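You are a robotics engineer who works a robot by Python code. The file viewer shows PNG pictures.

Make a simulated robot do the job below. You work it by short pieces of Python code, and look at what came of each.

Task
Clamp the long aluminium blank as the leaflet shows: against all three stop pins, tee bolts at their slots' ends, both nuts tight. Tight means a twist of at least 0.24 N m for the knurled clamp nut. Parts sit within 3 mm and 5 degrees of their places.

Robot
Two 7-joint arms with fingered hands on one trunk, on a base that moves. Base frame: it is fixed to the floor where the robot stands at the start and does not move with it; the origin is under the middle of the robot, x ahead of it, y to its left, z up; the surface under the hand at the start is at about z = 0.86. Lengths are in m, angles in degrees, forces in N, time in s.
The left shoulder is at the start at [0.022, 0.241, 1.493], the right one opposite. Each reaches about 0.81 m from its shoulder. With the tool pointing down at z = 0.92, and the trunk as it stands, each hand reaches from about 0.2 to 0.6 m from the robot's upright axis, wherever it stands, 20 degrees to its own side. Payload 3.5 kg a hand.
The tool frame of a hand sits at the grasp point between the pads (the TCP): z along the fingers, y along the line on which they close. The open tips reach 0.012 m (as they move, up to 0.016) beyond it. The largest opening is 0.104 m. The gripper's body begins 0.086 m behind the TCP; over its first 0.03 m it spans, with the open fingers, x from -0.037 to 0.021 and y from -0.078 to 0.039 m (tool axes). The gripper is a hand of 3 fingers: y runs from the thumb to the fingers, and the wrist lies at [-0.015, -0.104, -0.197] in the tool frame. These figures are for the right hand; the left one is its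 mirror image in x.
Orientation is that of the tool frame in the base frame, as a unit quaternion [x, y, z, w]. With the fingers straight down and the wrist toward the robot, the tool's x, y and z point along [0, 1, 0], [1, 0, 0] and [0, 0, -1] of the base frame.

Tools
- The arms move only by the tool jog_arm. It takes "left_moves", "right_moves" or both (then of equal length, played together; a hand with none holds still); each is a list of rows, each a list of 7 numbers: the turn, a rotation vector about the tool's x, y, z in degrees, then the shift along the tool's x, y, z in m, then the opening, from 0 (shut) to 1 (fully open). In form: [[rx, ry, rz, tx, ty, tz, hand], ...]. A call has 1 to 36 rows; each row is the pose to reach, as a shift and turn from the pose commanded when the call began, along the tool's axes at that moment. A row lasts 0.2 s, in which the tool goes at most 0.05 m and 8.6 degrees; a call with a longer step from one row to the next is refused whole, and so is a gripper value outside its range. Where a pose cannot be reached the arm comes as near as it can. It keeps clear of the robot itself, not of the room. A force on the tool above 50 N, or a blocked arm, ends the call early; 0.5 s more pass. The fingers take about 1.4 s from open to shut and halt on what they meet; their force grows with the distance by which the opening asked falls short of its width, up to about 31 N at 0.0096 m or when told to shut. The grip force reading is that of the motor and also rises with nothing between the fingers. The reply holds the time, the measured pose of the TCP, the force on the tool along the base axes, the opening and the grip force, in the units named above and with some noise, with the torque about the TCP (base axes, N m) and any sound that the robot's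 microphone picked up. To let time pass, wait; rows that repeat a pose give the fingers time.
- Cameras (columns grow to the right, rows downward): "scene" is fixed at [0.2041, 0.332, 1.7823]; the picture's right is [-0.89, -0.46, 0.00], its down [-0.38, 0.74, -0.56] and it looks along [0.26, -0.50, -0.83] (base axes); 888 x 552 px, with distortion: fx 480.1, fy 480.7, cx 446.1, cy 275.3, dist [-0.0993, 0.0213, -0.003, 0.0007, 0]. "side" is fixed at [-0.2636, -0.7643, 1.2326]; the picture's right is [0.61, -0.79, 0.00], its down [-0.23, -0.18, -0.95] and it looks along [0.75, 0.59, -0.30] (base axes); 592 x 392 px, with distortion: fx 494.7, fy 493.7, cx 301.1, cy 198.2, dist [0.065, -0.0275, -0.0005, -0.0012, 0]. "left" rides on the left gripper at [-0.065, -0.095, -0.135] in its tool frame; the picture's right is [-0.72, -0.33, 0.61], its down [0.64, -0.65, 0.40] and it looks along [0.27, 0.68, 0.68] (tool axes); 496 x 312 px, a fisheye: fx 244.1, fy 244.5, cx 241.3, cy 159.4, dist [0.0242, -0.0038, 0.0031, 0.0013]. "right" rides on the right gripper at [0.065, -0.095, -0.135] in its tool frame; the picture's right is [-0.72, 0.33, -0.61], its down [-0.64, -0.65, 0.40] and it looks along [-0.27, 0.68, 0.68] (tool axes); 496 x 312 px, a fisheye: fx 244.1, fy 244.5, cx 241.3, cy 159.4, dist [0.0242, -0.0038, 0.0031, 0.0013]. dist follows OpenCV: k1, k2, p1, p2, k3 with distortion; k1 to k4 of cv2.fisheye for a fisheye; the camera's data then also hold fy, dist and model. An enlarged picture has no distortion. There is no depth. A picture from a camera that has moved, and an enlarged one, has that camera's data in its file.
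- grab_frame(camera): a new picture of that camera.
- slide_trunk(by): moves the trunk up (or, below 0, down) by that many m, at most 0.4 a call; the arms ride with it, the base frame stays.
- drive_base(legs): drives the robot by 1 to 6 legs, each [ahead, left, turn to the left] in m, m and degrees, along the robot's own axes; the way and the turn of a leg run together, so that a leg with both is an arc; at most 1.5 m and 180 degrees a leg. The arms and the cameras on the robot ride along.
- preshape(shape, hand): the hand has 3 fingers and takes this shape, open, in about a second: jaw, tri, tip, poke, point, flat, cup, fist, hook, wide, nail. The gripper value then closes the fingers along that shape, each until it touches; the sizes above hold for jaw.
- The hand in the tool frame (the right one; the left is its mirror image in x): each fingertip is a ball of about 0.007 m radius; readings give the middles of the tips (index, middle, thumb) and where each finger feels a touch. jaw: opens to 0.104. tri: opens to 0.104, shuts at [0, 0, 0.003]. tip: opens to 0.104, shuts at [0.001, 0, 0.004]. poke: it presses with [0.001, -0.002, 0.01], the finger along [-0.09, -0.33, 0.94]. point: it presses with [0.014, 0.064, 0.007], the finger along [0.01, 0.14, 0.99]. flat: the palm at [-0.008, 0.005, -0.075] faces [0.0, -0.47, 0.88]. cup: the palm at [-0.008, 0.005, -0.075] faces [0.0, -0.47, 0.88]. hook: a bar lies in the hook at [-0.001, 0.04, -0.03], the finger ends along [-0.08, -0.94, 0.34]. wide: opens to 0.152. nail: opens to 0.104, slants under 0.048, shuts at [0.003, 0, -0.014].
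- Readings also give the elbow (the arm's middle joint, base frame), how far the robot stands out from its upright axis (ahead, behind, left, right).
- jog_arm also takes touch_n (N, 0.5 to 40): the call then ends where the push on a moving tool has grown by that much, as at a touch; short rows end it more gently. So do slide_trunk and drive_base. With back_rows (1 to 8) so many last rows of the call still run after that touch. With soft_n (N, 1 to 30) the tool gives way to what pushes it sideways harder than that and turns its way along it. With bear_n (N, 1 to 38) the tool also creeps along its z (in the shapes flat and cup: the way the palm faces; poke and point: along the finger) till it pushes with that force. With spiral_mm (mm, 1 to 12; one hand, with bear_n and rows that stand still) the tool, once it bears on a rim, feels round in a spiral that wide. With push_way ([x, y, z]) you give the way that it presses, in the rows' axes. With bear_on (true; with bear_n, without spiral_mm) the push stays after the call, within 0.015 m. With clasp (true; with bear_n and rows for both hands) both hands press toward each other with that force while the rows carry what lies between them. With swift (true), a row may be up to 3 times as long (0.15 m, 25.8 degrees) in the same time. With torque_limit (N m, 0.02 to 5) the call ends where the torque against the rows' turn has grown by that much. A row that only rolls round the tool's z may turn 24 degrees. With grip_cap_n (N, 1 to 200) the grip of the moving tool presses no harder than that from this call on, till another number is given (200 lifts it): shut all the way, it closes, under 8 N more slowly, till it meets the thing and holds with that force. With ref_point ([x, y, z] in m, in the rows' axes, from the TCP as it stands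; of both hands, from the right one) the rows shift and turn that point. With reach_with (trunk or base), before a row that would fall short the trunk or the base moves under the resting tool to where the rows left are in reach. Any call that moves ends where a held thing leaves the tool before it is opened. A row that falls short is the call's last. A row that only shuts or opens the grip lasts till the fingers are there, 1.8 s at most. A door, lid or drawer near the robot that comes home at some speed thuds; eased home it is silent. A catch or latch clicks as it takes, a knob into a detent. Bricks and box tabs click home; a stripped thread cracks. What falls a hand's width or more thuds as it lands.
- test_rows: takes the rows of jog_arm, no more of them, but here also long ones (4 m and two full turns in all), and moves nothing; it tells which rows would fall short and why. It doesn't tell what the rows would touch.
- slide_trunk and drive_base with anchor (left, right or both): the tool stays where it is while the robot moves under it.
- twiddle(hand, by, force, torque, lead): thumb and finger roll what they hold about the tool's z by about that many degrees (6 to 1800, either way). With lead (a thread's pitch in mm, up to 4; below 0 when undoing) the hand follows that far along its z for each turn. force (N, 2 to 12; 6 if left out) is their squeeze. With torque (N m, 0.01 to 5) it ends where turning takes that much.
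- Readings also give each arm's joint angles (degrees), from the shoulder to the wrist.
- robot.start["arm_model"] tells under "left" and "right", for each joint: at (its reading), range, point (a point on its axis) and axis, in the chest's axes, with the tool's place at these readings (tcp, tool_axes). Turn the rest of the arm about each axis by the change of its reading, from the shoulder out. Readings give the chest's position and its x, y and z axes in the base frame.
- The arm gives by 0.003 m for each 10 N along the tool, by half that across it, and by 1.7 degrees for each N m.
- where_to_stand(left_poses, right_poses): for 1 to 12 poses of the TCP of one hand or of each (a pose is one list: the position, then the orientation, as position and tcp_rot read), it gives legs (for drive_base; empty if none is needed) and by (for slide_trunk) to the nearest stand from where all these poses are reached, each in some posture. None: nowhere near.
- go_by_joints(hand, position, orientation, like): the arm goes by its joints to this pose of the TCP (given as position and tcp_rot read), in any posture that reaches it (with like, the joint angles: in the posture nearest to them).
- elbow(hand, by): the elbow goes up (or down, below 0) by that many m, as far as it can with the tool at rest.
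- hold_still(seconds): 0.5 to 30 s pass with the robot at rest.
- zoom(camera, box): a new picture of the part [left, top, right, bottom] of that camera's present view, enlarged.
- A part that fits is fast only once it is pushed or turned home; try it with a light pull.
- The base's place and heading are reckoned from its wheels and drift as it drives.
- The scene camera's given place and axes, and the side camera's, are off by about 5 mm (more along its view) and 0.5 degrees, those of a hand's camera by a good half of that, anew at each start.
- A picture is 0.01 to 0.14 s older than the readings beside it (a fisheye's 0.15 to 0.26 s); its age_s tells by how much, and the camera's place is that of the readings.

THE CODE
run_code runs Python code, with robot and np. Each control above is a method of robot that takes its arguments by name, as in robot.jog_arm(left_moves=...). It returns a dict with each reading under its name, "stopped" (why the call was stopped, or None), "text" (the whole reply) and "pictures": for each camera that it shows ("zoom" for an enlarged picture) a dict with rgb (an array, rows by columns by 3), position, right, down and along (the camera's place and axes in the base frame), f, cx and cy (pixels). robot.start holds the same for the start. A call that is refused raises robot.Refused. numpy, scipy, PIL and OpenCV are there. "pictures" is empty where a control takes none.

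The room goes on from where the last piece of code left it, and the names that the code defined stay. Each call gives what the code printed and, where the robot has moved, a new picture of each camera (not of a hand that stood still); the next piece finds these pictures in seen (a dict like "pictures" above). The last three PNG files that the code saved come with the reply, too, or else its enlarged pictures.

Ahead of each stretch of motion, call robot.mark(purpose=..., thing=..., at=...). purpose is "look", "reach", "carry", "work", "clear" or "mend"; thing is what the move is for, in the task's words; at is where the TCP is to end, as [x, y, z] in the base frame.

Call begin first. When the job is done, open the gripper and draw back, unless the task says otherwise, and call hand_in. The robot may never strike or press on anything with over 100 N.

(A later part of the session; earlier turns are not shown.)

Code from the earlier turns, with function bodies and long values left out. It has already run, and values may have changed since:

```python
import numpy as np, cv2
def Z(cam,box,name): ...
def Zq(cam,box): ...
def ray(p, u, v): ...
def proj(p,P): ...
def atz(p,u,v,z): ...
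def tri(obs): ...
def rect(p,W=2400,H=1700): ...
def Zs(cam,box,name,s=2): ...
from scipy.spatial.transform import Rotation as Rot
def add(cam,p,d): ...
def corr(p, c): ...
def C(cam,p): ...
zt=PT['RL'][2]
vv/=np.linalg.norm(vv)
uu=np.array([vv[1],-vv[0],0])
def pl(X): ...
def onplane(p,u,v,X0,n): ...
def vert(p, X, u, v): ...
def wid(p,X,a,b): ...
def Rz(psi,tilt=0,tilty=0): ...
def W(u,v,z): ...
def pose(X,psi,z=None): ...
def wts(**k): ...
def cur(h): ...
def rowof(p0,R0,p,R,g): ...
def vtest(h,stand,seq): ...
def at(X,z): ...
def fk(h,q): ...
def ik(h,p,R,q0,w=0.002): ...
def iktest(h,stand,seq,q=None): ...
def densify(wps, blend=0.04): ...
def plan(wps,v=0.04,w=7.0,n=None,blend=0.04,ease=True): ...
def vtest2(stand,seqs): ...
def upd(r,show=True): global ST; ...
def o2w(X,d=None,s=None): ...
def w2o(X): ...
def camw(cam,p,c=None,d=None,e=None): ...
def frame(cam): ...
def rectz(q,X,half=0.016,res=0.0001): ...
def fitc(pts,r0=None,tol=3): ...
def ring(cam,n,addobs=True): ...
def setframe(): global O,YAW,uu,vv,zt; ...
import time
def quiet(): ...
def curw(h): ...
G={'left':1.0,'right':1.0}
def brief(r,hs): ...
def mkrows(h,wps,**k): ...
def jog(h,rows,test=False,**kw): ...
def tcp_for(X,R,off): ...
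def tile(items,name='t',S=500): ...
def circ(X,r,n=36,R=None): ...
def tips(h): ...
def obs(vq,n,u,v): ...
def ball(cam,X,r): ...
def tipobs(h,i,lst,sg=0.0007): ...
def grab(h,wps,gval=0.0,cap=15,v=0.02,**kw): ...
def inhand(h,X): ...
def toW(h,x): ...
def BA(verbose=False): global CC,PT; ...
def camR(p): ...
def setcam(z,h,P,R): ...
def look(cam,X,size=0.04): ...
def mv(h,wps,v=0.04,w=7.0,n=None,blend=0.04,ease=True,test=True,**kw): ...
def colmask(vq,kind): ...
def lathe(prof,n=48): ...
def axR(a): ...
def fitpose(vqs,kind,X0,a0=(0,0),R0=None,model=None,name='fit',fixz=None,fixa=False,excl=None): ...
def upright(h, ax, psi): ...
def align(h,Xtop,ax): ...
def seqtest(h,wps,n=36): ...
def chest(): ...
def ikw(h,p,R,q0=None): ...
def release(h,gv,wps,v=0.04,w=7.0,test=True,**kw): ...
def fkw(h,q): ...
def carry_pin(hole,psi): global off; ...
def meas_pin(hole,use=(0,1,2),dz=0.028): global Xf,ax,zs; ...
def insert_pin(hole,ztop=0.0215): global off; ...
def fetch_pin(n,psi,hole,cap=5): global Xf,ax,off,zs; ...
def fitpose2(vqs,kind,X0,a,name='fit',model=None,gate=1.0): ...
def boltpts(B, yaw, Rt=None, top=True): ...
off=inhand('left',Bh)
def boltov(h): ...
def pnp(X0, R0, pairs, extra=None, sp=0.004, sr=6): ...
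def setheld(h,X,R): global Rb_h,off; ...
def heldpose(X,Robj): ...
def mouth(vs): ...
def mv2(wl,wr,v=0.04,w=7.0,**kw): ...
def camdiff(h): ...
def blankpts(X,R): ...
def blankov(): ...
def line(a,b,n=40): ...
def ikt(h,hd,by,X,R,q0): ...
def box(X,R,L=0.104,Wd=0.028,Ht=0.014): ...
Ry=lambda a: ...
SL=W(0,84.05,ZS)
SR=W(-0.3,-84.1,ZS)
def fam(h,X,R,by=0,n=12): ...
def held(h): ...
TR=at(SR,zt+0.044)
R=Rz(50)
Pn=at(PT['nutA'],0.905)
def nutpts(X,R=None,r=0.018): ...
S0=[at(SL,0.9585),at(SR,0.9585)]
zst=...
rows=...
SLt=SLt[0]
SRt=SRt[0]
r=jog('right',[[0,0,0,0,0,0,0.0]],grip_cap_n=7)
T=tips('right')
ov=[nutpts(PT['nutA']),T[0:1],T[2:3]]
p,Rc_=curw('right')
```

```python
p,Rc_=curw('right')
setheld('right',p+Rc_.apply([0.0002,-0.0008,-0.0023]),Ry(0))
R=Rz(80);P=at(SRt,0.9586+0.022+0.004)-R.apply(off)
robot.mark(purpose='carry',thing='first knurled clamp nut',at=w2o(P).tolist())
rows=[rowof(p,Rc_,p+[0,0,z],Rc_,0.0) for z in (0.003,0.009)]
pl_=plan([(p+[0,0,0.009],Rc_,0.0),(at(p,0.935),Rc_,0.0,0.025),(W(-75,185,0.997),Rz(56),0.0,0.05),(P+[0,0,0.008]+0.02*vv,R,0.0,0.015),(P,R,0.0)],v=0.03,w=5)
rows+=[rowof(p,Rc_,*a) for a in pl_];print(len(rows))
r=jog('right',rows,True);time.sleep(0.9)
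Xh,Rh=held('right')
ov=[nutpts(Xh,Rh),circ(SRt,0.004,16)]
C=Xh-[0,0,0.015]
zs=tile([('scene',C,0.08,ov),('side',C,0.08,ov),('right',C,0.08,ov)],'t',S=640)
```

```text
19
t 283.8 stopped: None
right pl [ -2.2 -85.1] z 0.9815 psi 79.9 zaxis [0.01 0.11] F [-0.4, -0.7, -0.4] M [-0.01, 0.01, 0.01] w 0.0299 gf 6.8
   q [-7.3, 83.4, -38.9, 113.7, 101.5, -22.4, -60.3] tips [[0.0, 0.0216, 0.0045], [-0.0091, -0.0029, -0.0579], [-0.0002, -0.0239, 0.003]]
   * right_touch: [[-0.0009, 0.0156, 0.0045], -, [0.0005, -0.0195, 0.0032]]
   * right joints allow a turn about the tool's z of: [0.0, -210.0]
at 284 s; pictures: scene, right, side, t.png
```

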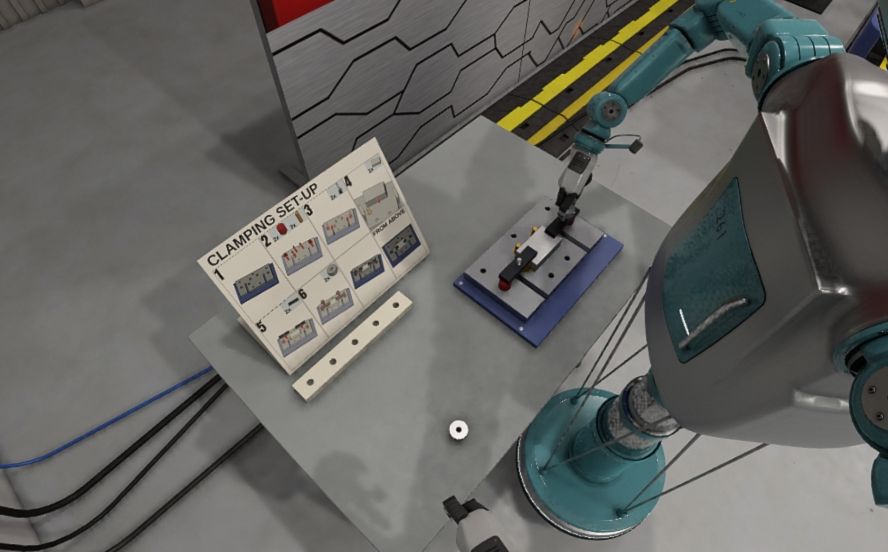

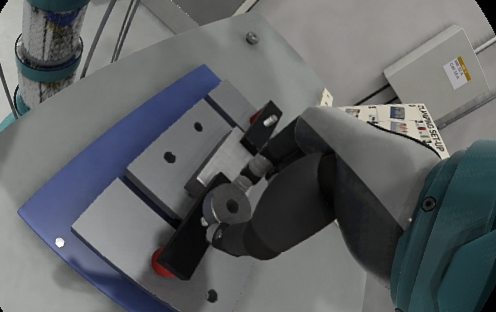

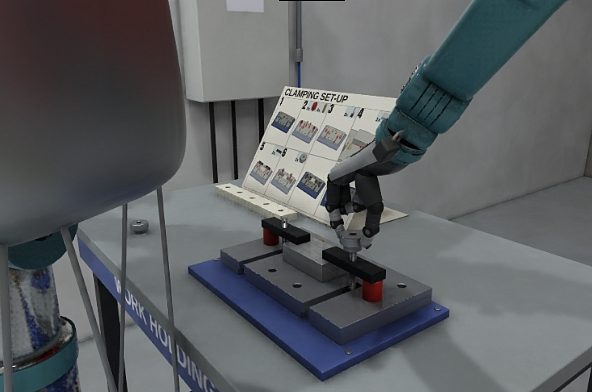

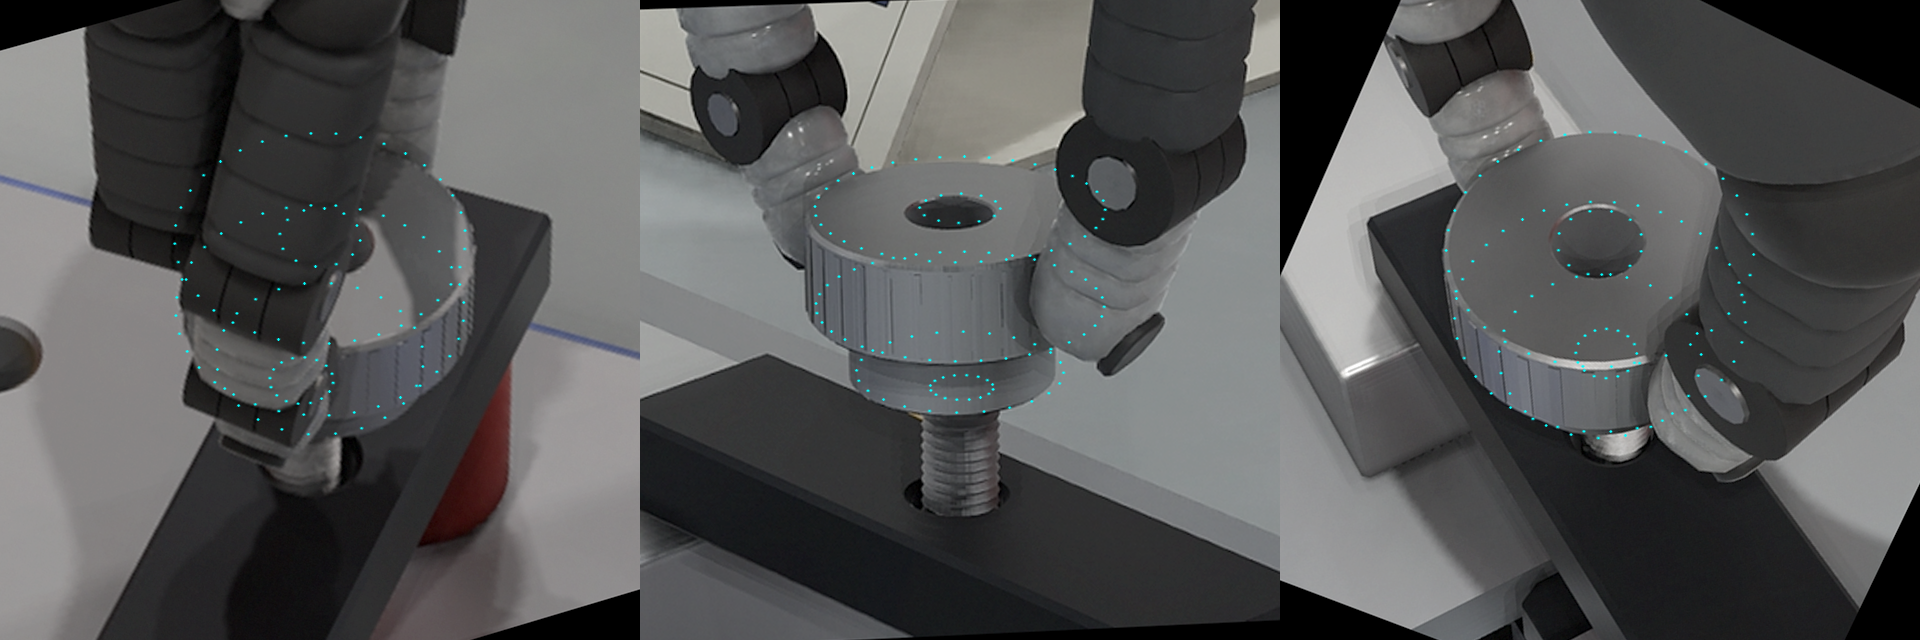

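```python
p,Rc_=curw('right')
c=0.0025*uu+0.0007*vv
rows=[rowof(p,Rc_,p+c*k-[0,0,z],Rc_,0.0) for k,z in((0.6,0.0003),(1,0.001),(1,0.002),(1,0.003),(1,0.004),(1,0.005),(1,0.006),(1,0.007),(1,0.008),(1,0.009))]
r=jog('right',rows,touch_n=3);time.sleep(0.5)
Xh,Rh=held('right');print(pl(Xh),Xh)
def nutview(S,h,size=0.08,cams=('scene','side')):
    Xh,Rh=held(h);X=at(S,Xh[2]);ov=[nutpts(X),circ(S,0.004,16)];C=X-[0,0,0.015]
    return tile([(c_,C,size,ov) for c_ in list(cams)+[h]],'t',S=640)
zs=nutview(SRt,'right')
print(robot.test_rows(right_moves=[[0,0,a,0,0,0,0] for a in range(10,121,10)])['text'])
```

```text
t 286.1 stopped: None
right pl [ -1.6 -81.6] z 0.9719 psi 79.9 zaxis [-0.11  0.01] F [0.1, 0.7, -2.4] M [0.0, -0.02, 0.0] w 0.0299 gf 7.1
   q [-6.7, 81.2, -39.0, 111.9, 100.3, -23.7, -60.4] tips [[0.0, 0.0216, 0.0045], [-0.0091, -0.0029, -0.0579], [-0.0002, -0.0239, 0.003]]
   * right_touch: [[-0.0008, 0.0161, 0.0046], -, [0.001, -0.019, 0.0031]]
   * right joints allow a turn about the tool's z of: [0.0, -210.0]
[ -1.7566 -82.3887  73.8277] [ 0.287  -0.4217  0.9742]
every row is in reach
right fingertips at the last pose, as now bent (base frame): [[0.304, -0.435, 0.968], [0.28, -0.426, 1.03], [0.27, -0.406, 0.969]]
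at 286 s; pictures: scene, right, side, t.png
```

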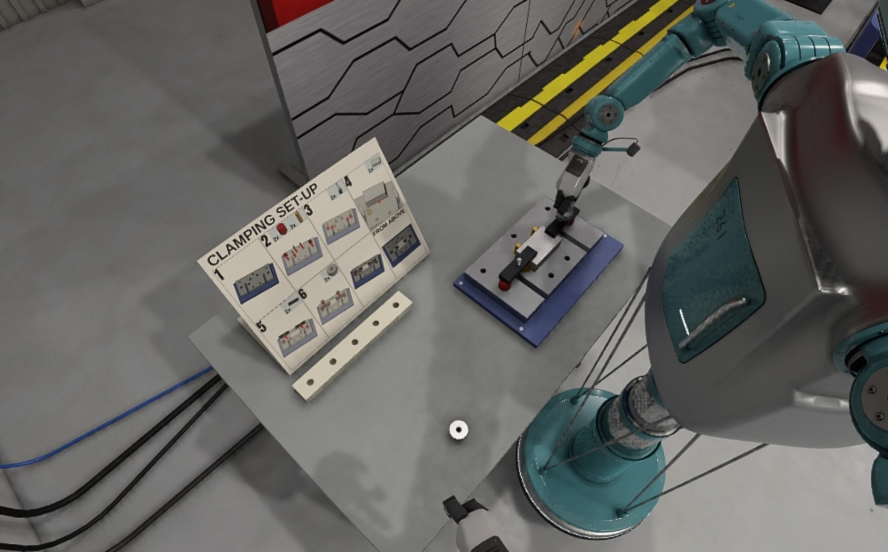

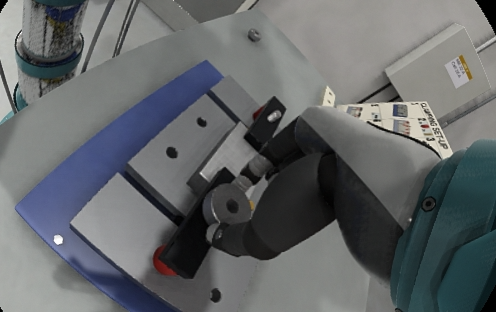

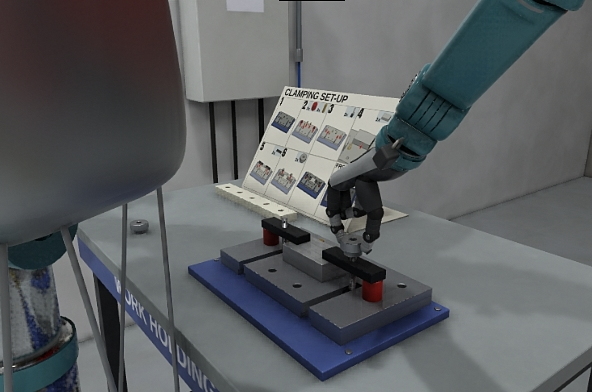

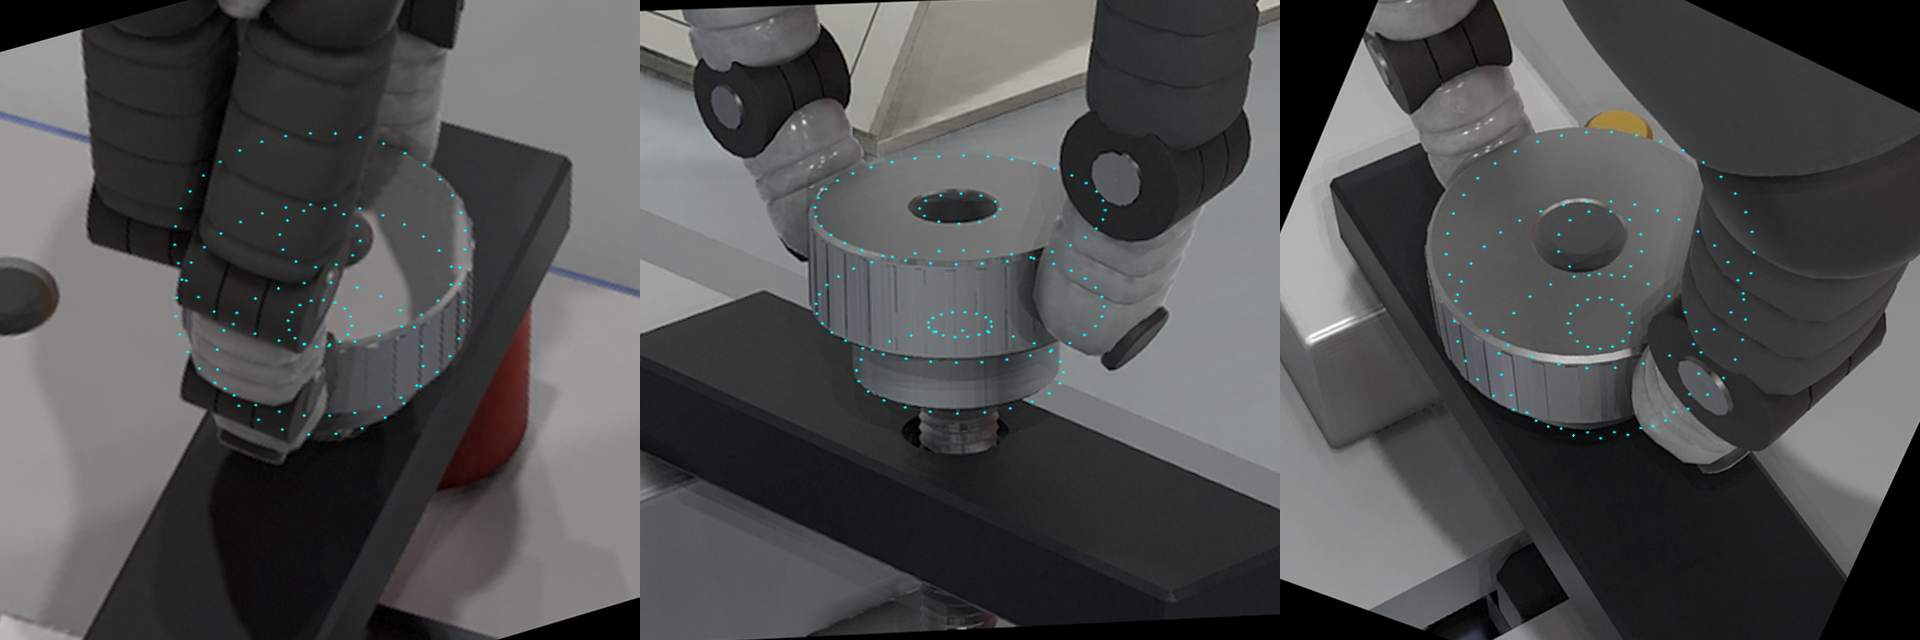

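```python
p,Rc_=curw('right')
c=0.0003*uu-0.0004*vv
rows=[rowof(p,Rc_,p+c-[0,0,z],Rc_,0.0) for z in np.arange(1,10)*0.001]
r=jog('right',rows,touch_n=3);time.sleep(0.5)
Xh,Rh=held('right');print(pl(Xh),Xh)
zs=nutview(SRt,'right')
```

```text
t 288.0 stopped: stopped in row 7 (right hand): the force on the tool changed by as much as was asked; the commanded pose now lies on the row's line, as far along as the tool got
right pl [  0.1 -81.8] z 0.9684 psi 79.9 zaxis [-0.11  0.01] F [0.4, -0.4, -0.2] M [-0.02, 0.01, 0.02] w 0.0307 gf 7.0
   q [-6.6, 80.5, -39.0, 111.3, 100.3, -23.9, -60.9] tips [[0.0, 0.0216, 0.0045], [-0.0091, -0.0029, -0.0579], [-0.0001, -0.0254, 0.0026]]
   * right_touch: [[-0.0014, 0.016, 0.003], -, [0.0018, -0.019, 0.0036]]
   * right joints allow a turn about the tool's z of: [0.0, -210.0]
   * stopped in row 7 (right hand): the force on the tool changed by as much as was asked; the commanded pose now lies on the row's line, as far along as the tool got
[ -0.0307 -82.6555  70.3277] [ 0.2886 -0.4224  0.9707]
at 288 s; pictures: scene, right, side, t.png
```

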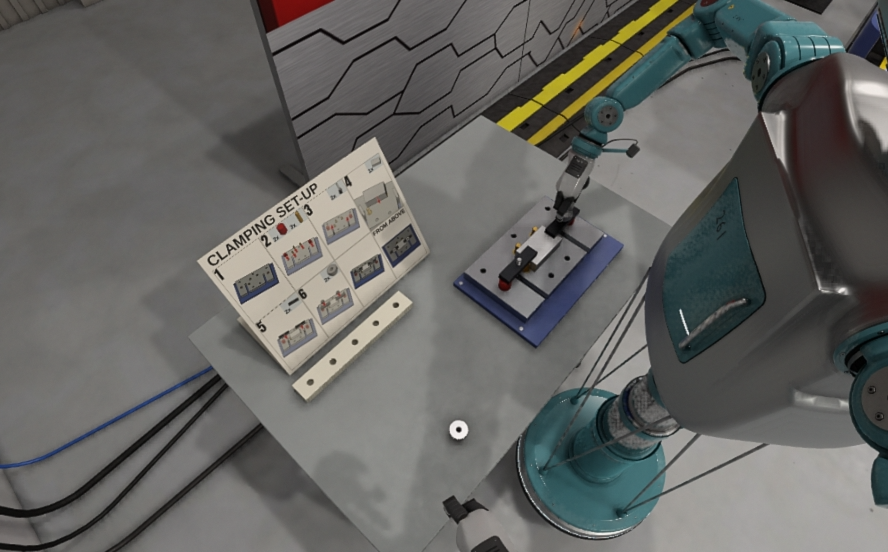

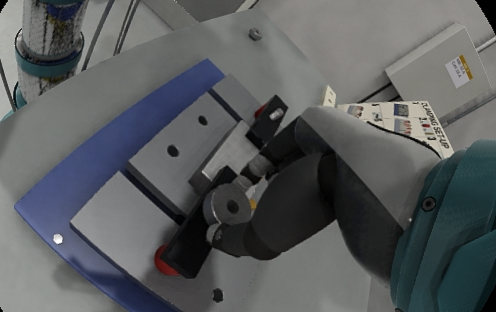

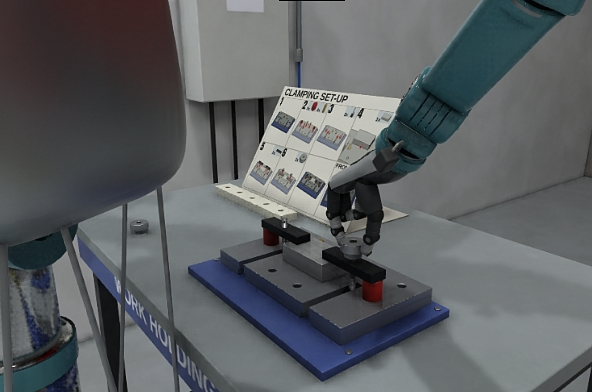

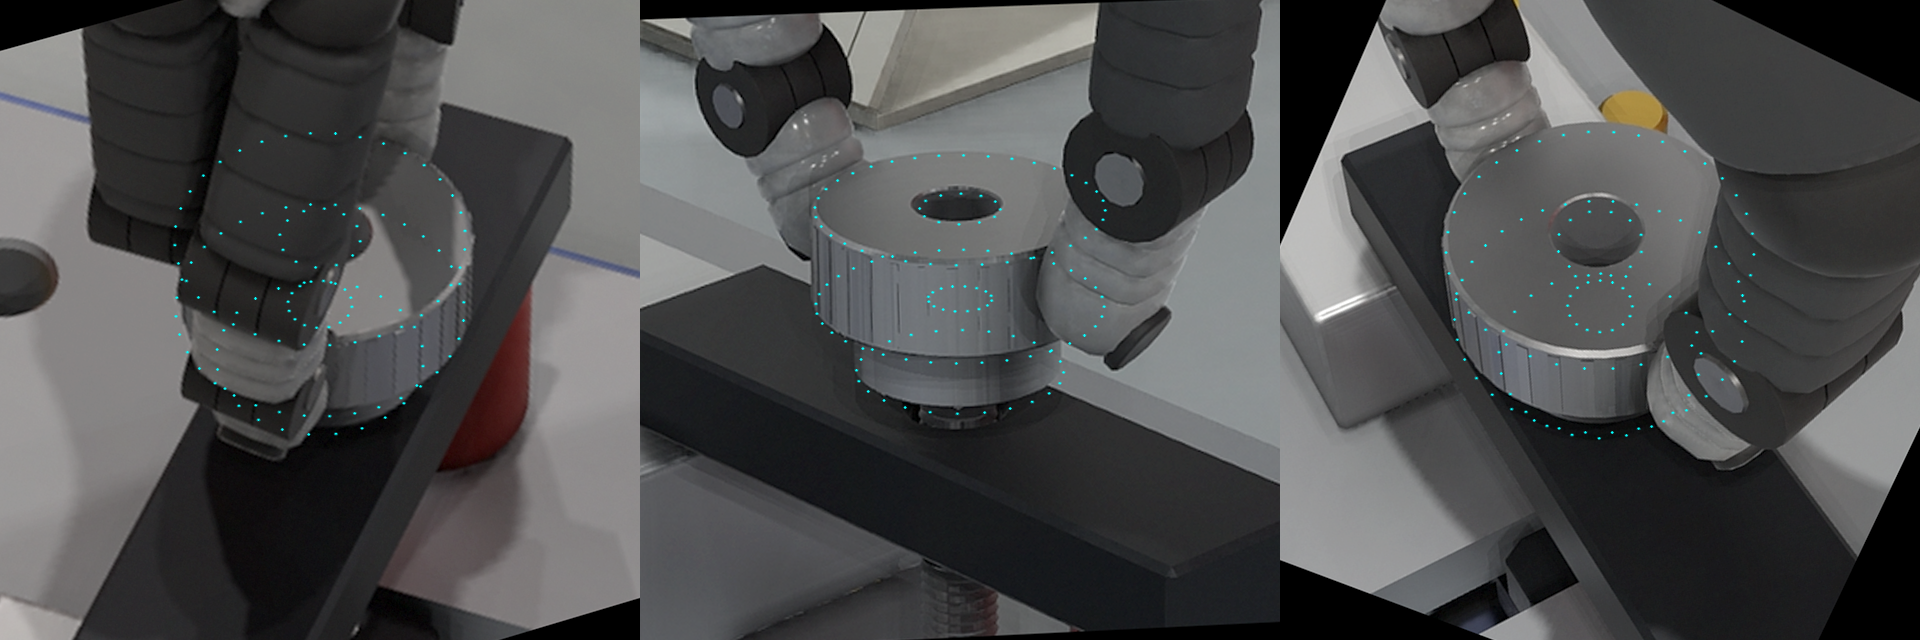

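```python
robot.mark(purpose='work',thing='first knurled clamp nut',at=w2o(at(SRt,0.963)).tolist())
r=upd(robot.twiddle(hand='right',by=360,force=6,torque=0.3,lead=1.5),False);brief(r,['right'])
time.sleep(0.3)
def fixview(S,h,ztop,size=0.08,cams=('scene','side')):
    X=at(S,ztop);ov=[nutpts(X)];C=at(S,0.953)
    return tile([(c_,C,size,ov) for c_ in list(cams)+[h]],'t',S=640)
zs=fixview(SRt,'right',0.9714)
```

```text
t 308.5 stopped: None
right pl [ -0.8 -81.8] z 0.9684 psi 79.9 zaxis [-0.11  0.01] F [0.1, -0.5, 0.3] M [0.04, 0.01, -0.02] w 0.0375 gf 0.0
   q [-6.6, 80.3, -39.1, 111.1, 100.0, -23.9, -60.8] tips [[0.0052, 0.0247, 0.0031], [-0.0094, -0.0037, -0.051], [-0.0051, -0.0279, 0.0033]]
   * fingers rolled: 357.0
   * strokes: 10
at 308 s; pictures: scene, right, side, t.png
```

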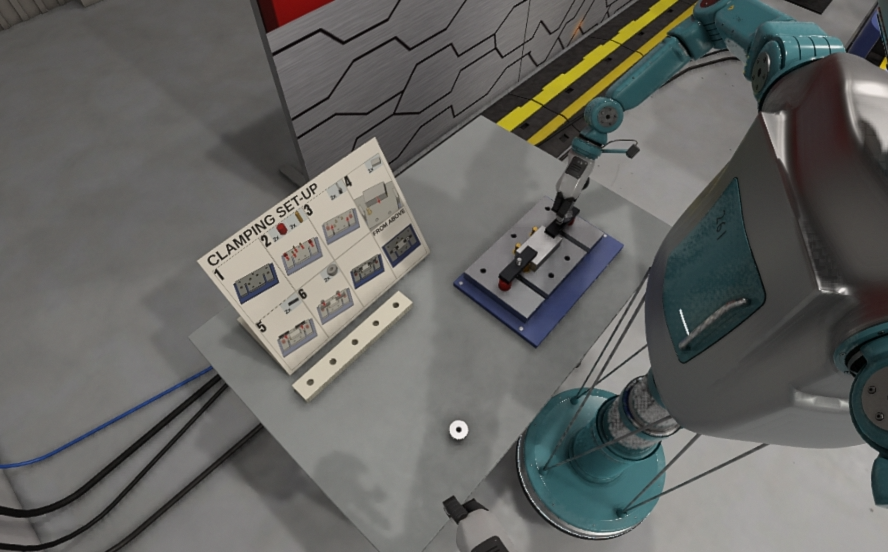

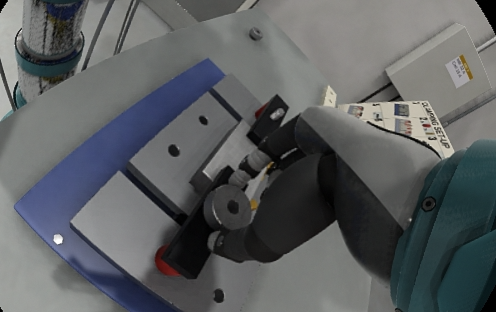

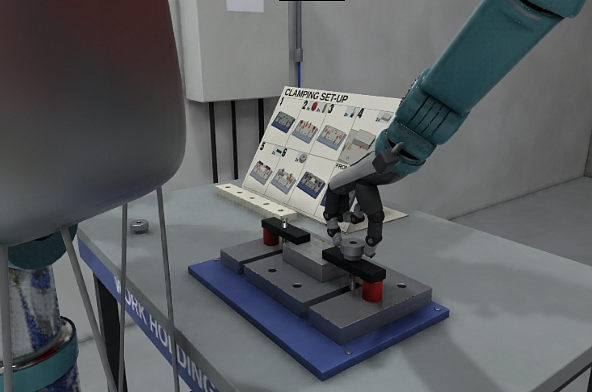

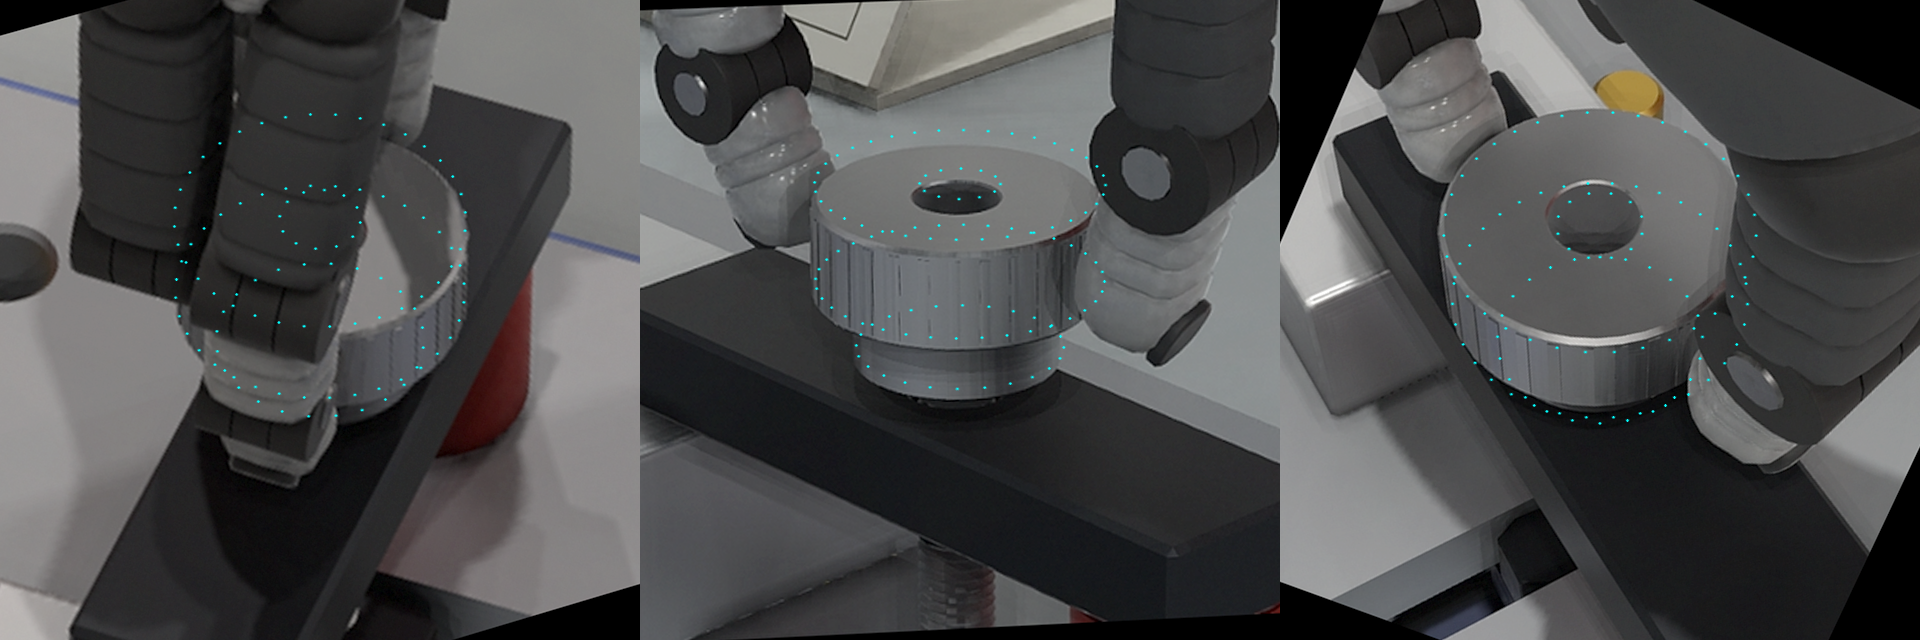

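```python
r=upd(robot.twiddle(hand='right',by=1080,force=6,torque=0.36,lead=1.5),False);brief(r,['right'])
time.sleep(0.3)
zs=fixview(SRt,'right',0.9657)
GAM=0.55
ov=[box(TR-[0,0,0.0008],Ry(YAW+90),L=0.102,Ht=0.0132)]
zs=tile([('scene',TR,0.14,ov),('side',TR,0.14,ov)],'t2',S=700);GAM=0.75
```

```text
t 376.4 stopped: the grip shut on nothing
right pl [  -9.9 -105.5] z 0.9636 psi 168.6 zaxis [-0.12 -0.39] F [1.5, -1.8, -0.4] M [0.0, -0.04, -0.03] w 0.0038 gf 9.3
   q [33.3, 63.8, -65.4, 96.3, 94.6, -84.8, -125.8] tips [[0.0039, -0.0025, 0.0018], [-0.0078, -0.0023, -0.0589], [0.0025, -0.0141, 0.0014]]
   * left_mean force: [-0.06, 0.27, -0.04]
   * right_mean force: [1.63, -3.31, 0.05]
   * fingers rolled: 944.0
   * strokes: 22
   * stopped: the grip shut on nothing
at 376 s; pictures: scene, right, side, t.png, t2.png
```

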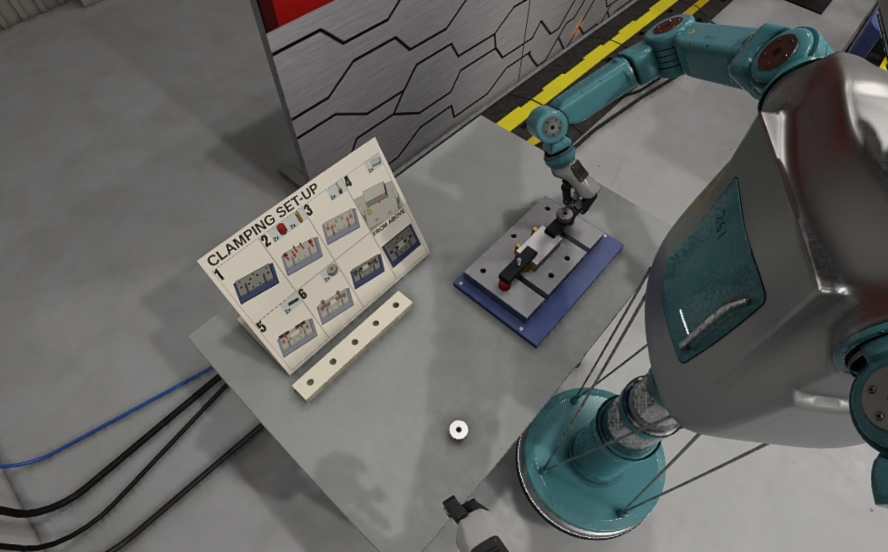

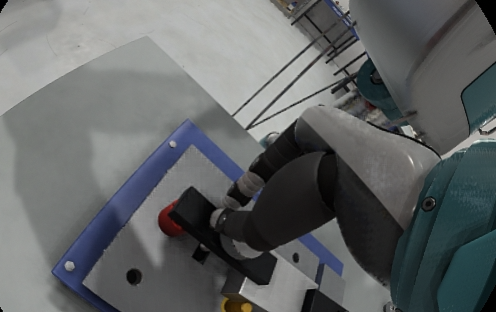

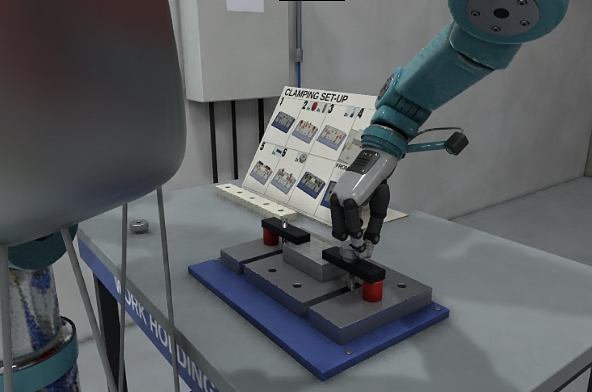

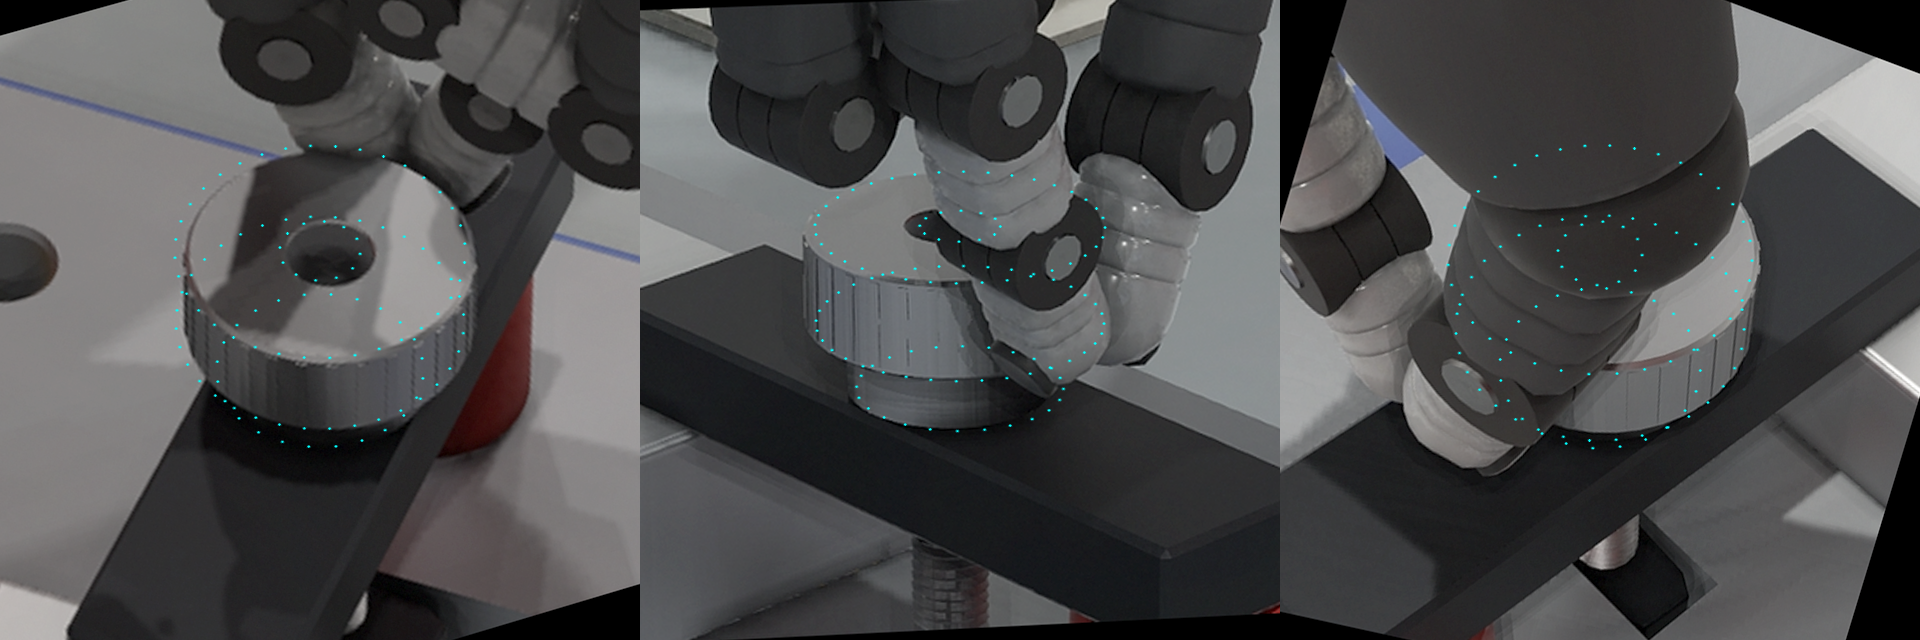

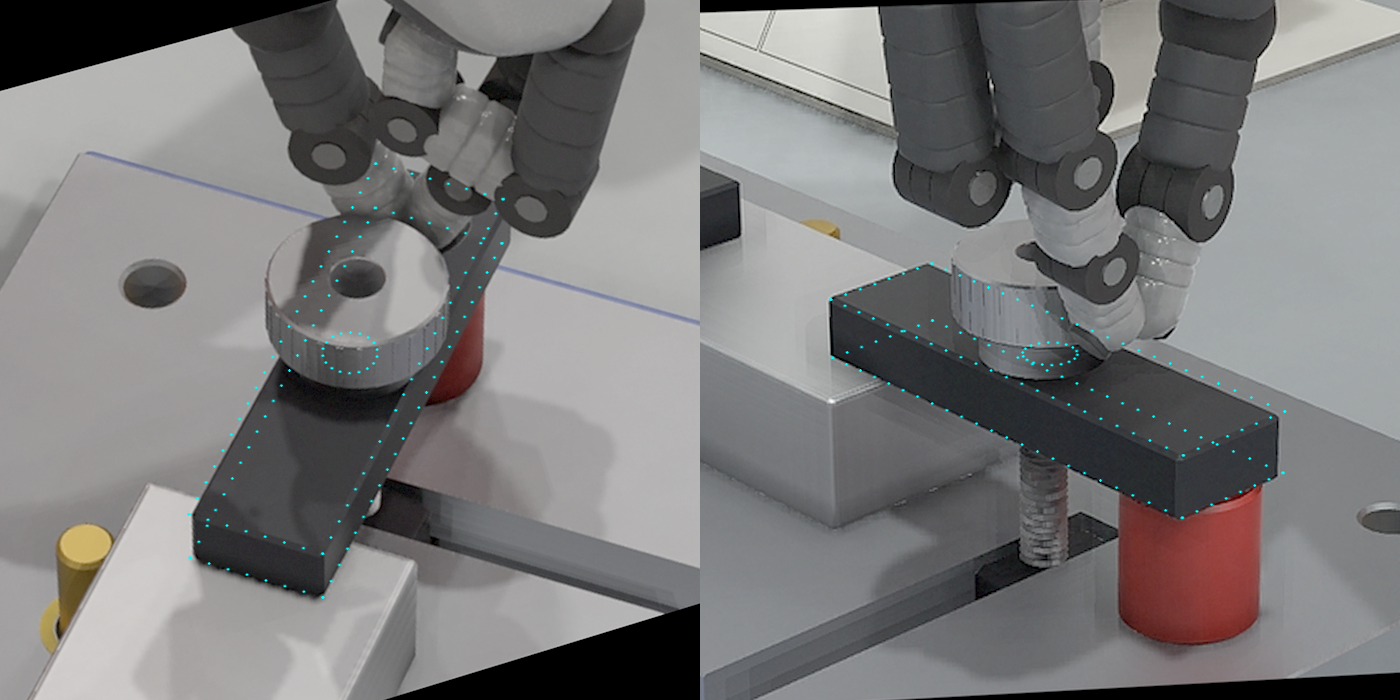

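```python
NR=tri([(zs0,u_,v_) for zs0,u_,v_ in ((zs[0],358,278),(zs[1],343,252))]);print(pl(NR[0]),NR)
N=W(-1.4,-83.8,0.9655)
p,Rc_=curw('right');G['right']=0.0
R=Rz(160);P=N-R.apply([0,-0.001,-0.0033])
robot.mark(purpose='mend',thing='first knurled clamp nut',at=w2o(P).tolist())
a=p+Rc_.apply([0.002,-0.004,0])
rows=[rowof(p,Rc_,p+Rc_.apply([0.0015,0,0]),Rc_,0.15),rowof(p,Rc_,p+Rc_.apply([0.002,-0.002,0]),Rc_,0.3),rowof(p,Rc_,a,Rc_,0.45),rowof(p,Rc_,p+Rc_.apply([0.001,-0.006,0]),Rc_,0.6)]
rows+=[rowof(p,Rc_,*q) for q in plan([(p+Rc_.apply([0.001,-0.006,0]),Rc_,0.6),(P,R,0.6)],v=0.008,w=4)]
print(np.round(rows,4))
r=jog('right',rows,True);time.sleep(0.8)
print(inhand('right',N))
T=tips('right');ov=[nutpts(N),T[0:1],T[2:3]]
zs=tile([(c_,N-[0,0,0.008],0.09,ov) for c_ in('scene','side','right')],'t',S=640)
```

```text
[ -2.0898 -84.1277  65.6415] (array([ 0.2862, -0.4233,  0.966 ]), array([0., 0.]))
[[ 0.      0.      0.      0.0015  0.     -0.      0.15  ]
 [ 0.      0.      0.      0.002  -0.002   0.      0.3   ]
 [ 0.      0.      0.      0.002  -0.004  -0.      0.45  ]
 [ 0.      0.      0.      0.001  -0.006   0.      0.6   ]
 [ 0.0009 -0.0371  0.7722 -0.001  -0.0063  0.0001  0.6   ]
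 [ 0.0026 -0.1113  2.3166 -0.005  -0.0068  0.0003  0.6   ]
 [ 0.0052 -0.2225  4.6332 -0.011  -0.0075  0.0007  0.6   ]
 [ 0.0074 -0.3179  6.6189 -0.0161 -0.0081  0.001   0.6   ]
 [ 0.0089 -0.3814  7.9426 -0.0196 -0.0086  0.0011  0.6   ]
 [ 0.0096 -0.4132  8.6045 -0.0213 -0.0088  0.0012  0.6   ]]
t 378.8 stopped: None
right pl [ -4.4 -83.1] z 0.9635 psi 160.2 zaxis [-0.03 -0.16] F [-0.5, 0.3, -0.1] M [-0.03, -0.05, 0.06] w 0.0653 gf 0.0
   q [33.2, 62.1, -63.7, 94.1, 96.8, -82.2, -119.8] tips [[0.0, 0.0382, 0.0036], [-0.009, -0.0028, -0.047], [-0.0003, -0.0396, 0.0037]]
   * right joints allow a turn about the tool's z of: [80.0, -130.0]
[ 0.0004 -0.0031 -0.002 ]
at 379 s; pictures: scene, right, side, t.png
```

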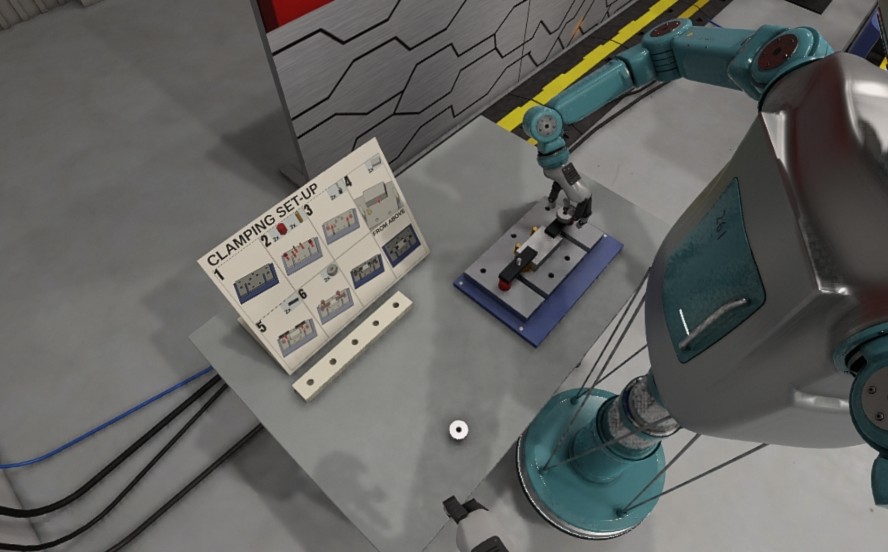

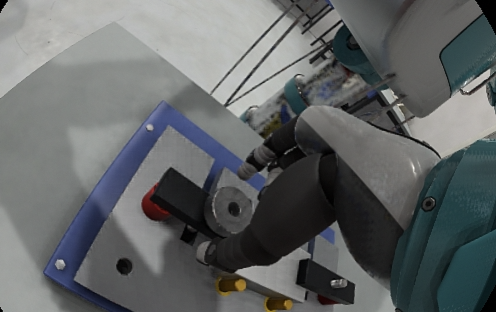

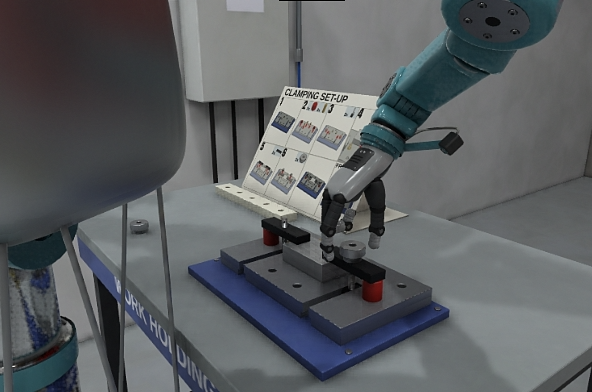

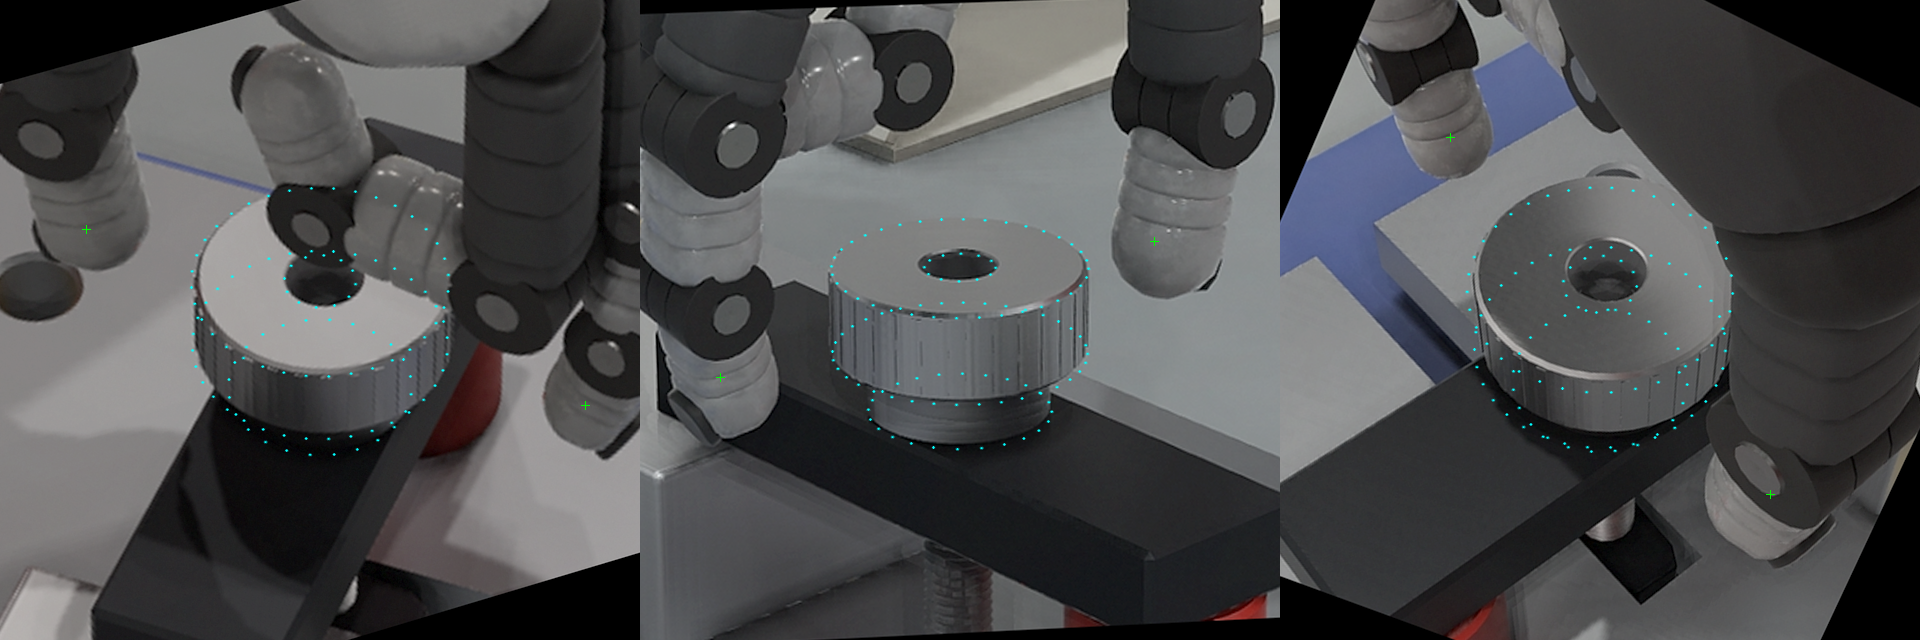

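```python
GAM=0.5
B0=W(0,-84.1,zt)
def slot(vs,uend=0.0152): 
    return np.vstack([line(W(15.2,vs-6.75,zt),W(15.2,vs+6.75,zt),8),line(W(15.2,vs-6.75,zt),W(-30,vs-6.75,zt),20),line(W(15.2,vs+6.75,zt),W(-30,vs+6.75,zt),20)])
ov=[slot(-84.1),circ(B0,0.005,20),line(B0,at(B0,0.97),15)]
zs=tile([(c_,B0+[0,0,0.003],0.055,ov) for c_ in('scene','side','right')],'t',S=640)
B1=W(0,84.05,zt);ov=[slot(84.05),circ(B1,0.005,20),line(B1,at(B1,0.97),15)]
zs2=tile([(c_,B1+[0,0,0.003],0.055,ov) for c_ in('scene','side','right')],'t2',S=640)
```

```text
at 379 s; pictures: t.png, t2.png
```

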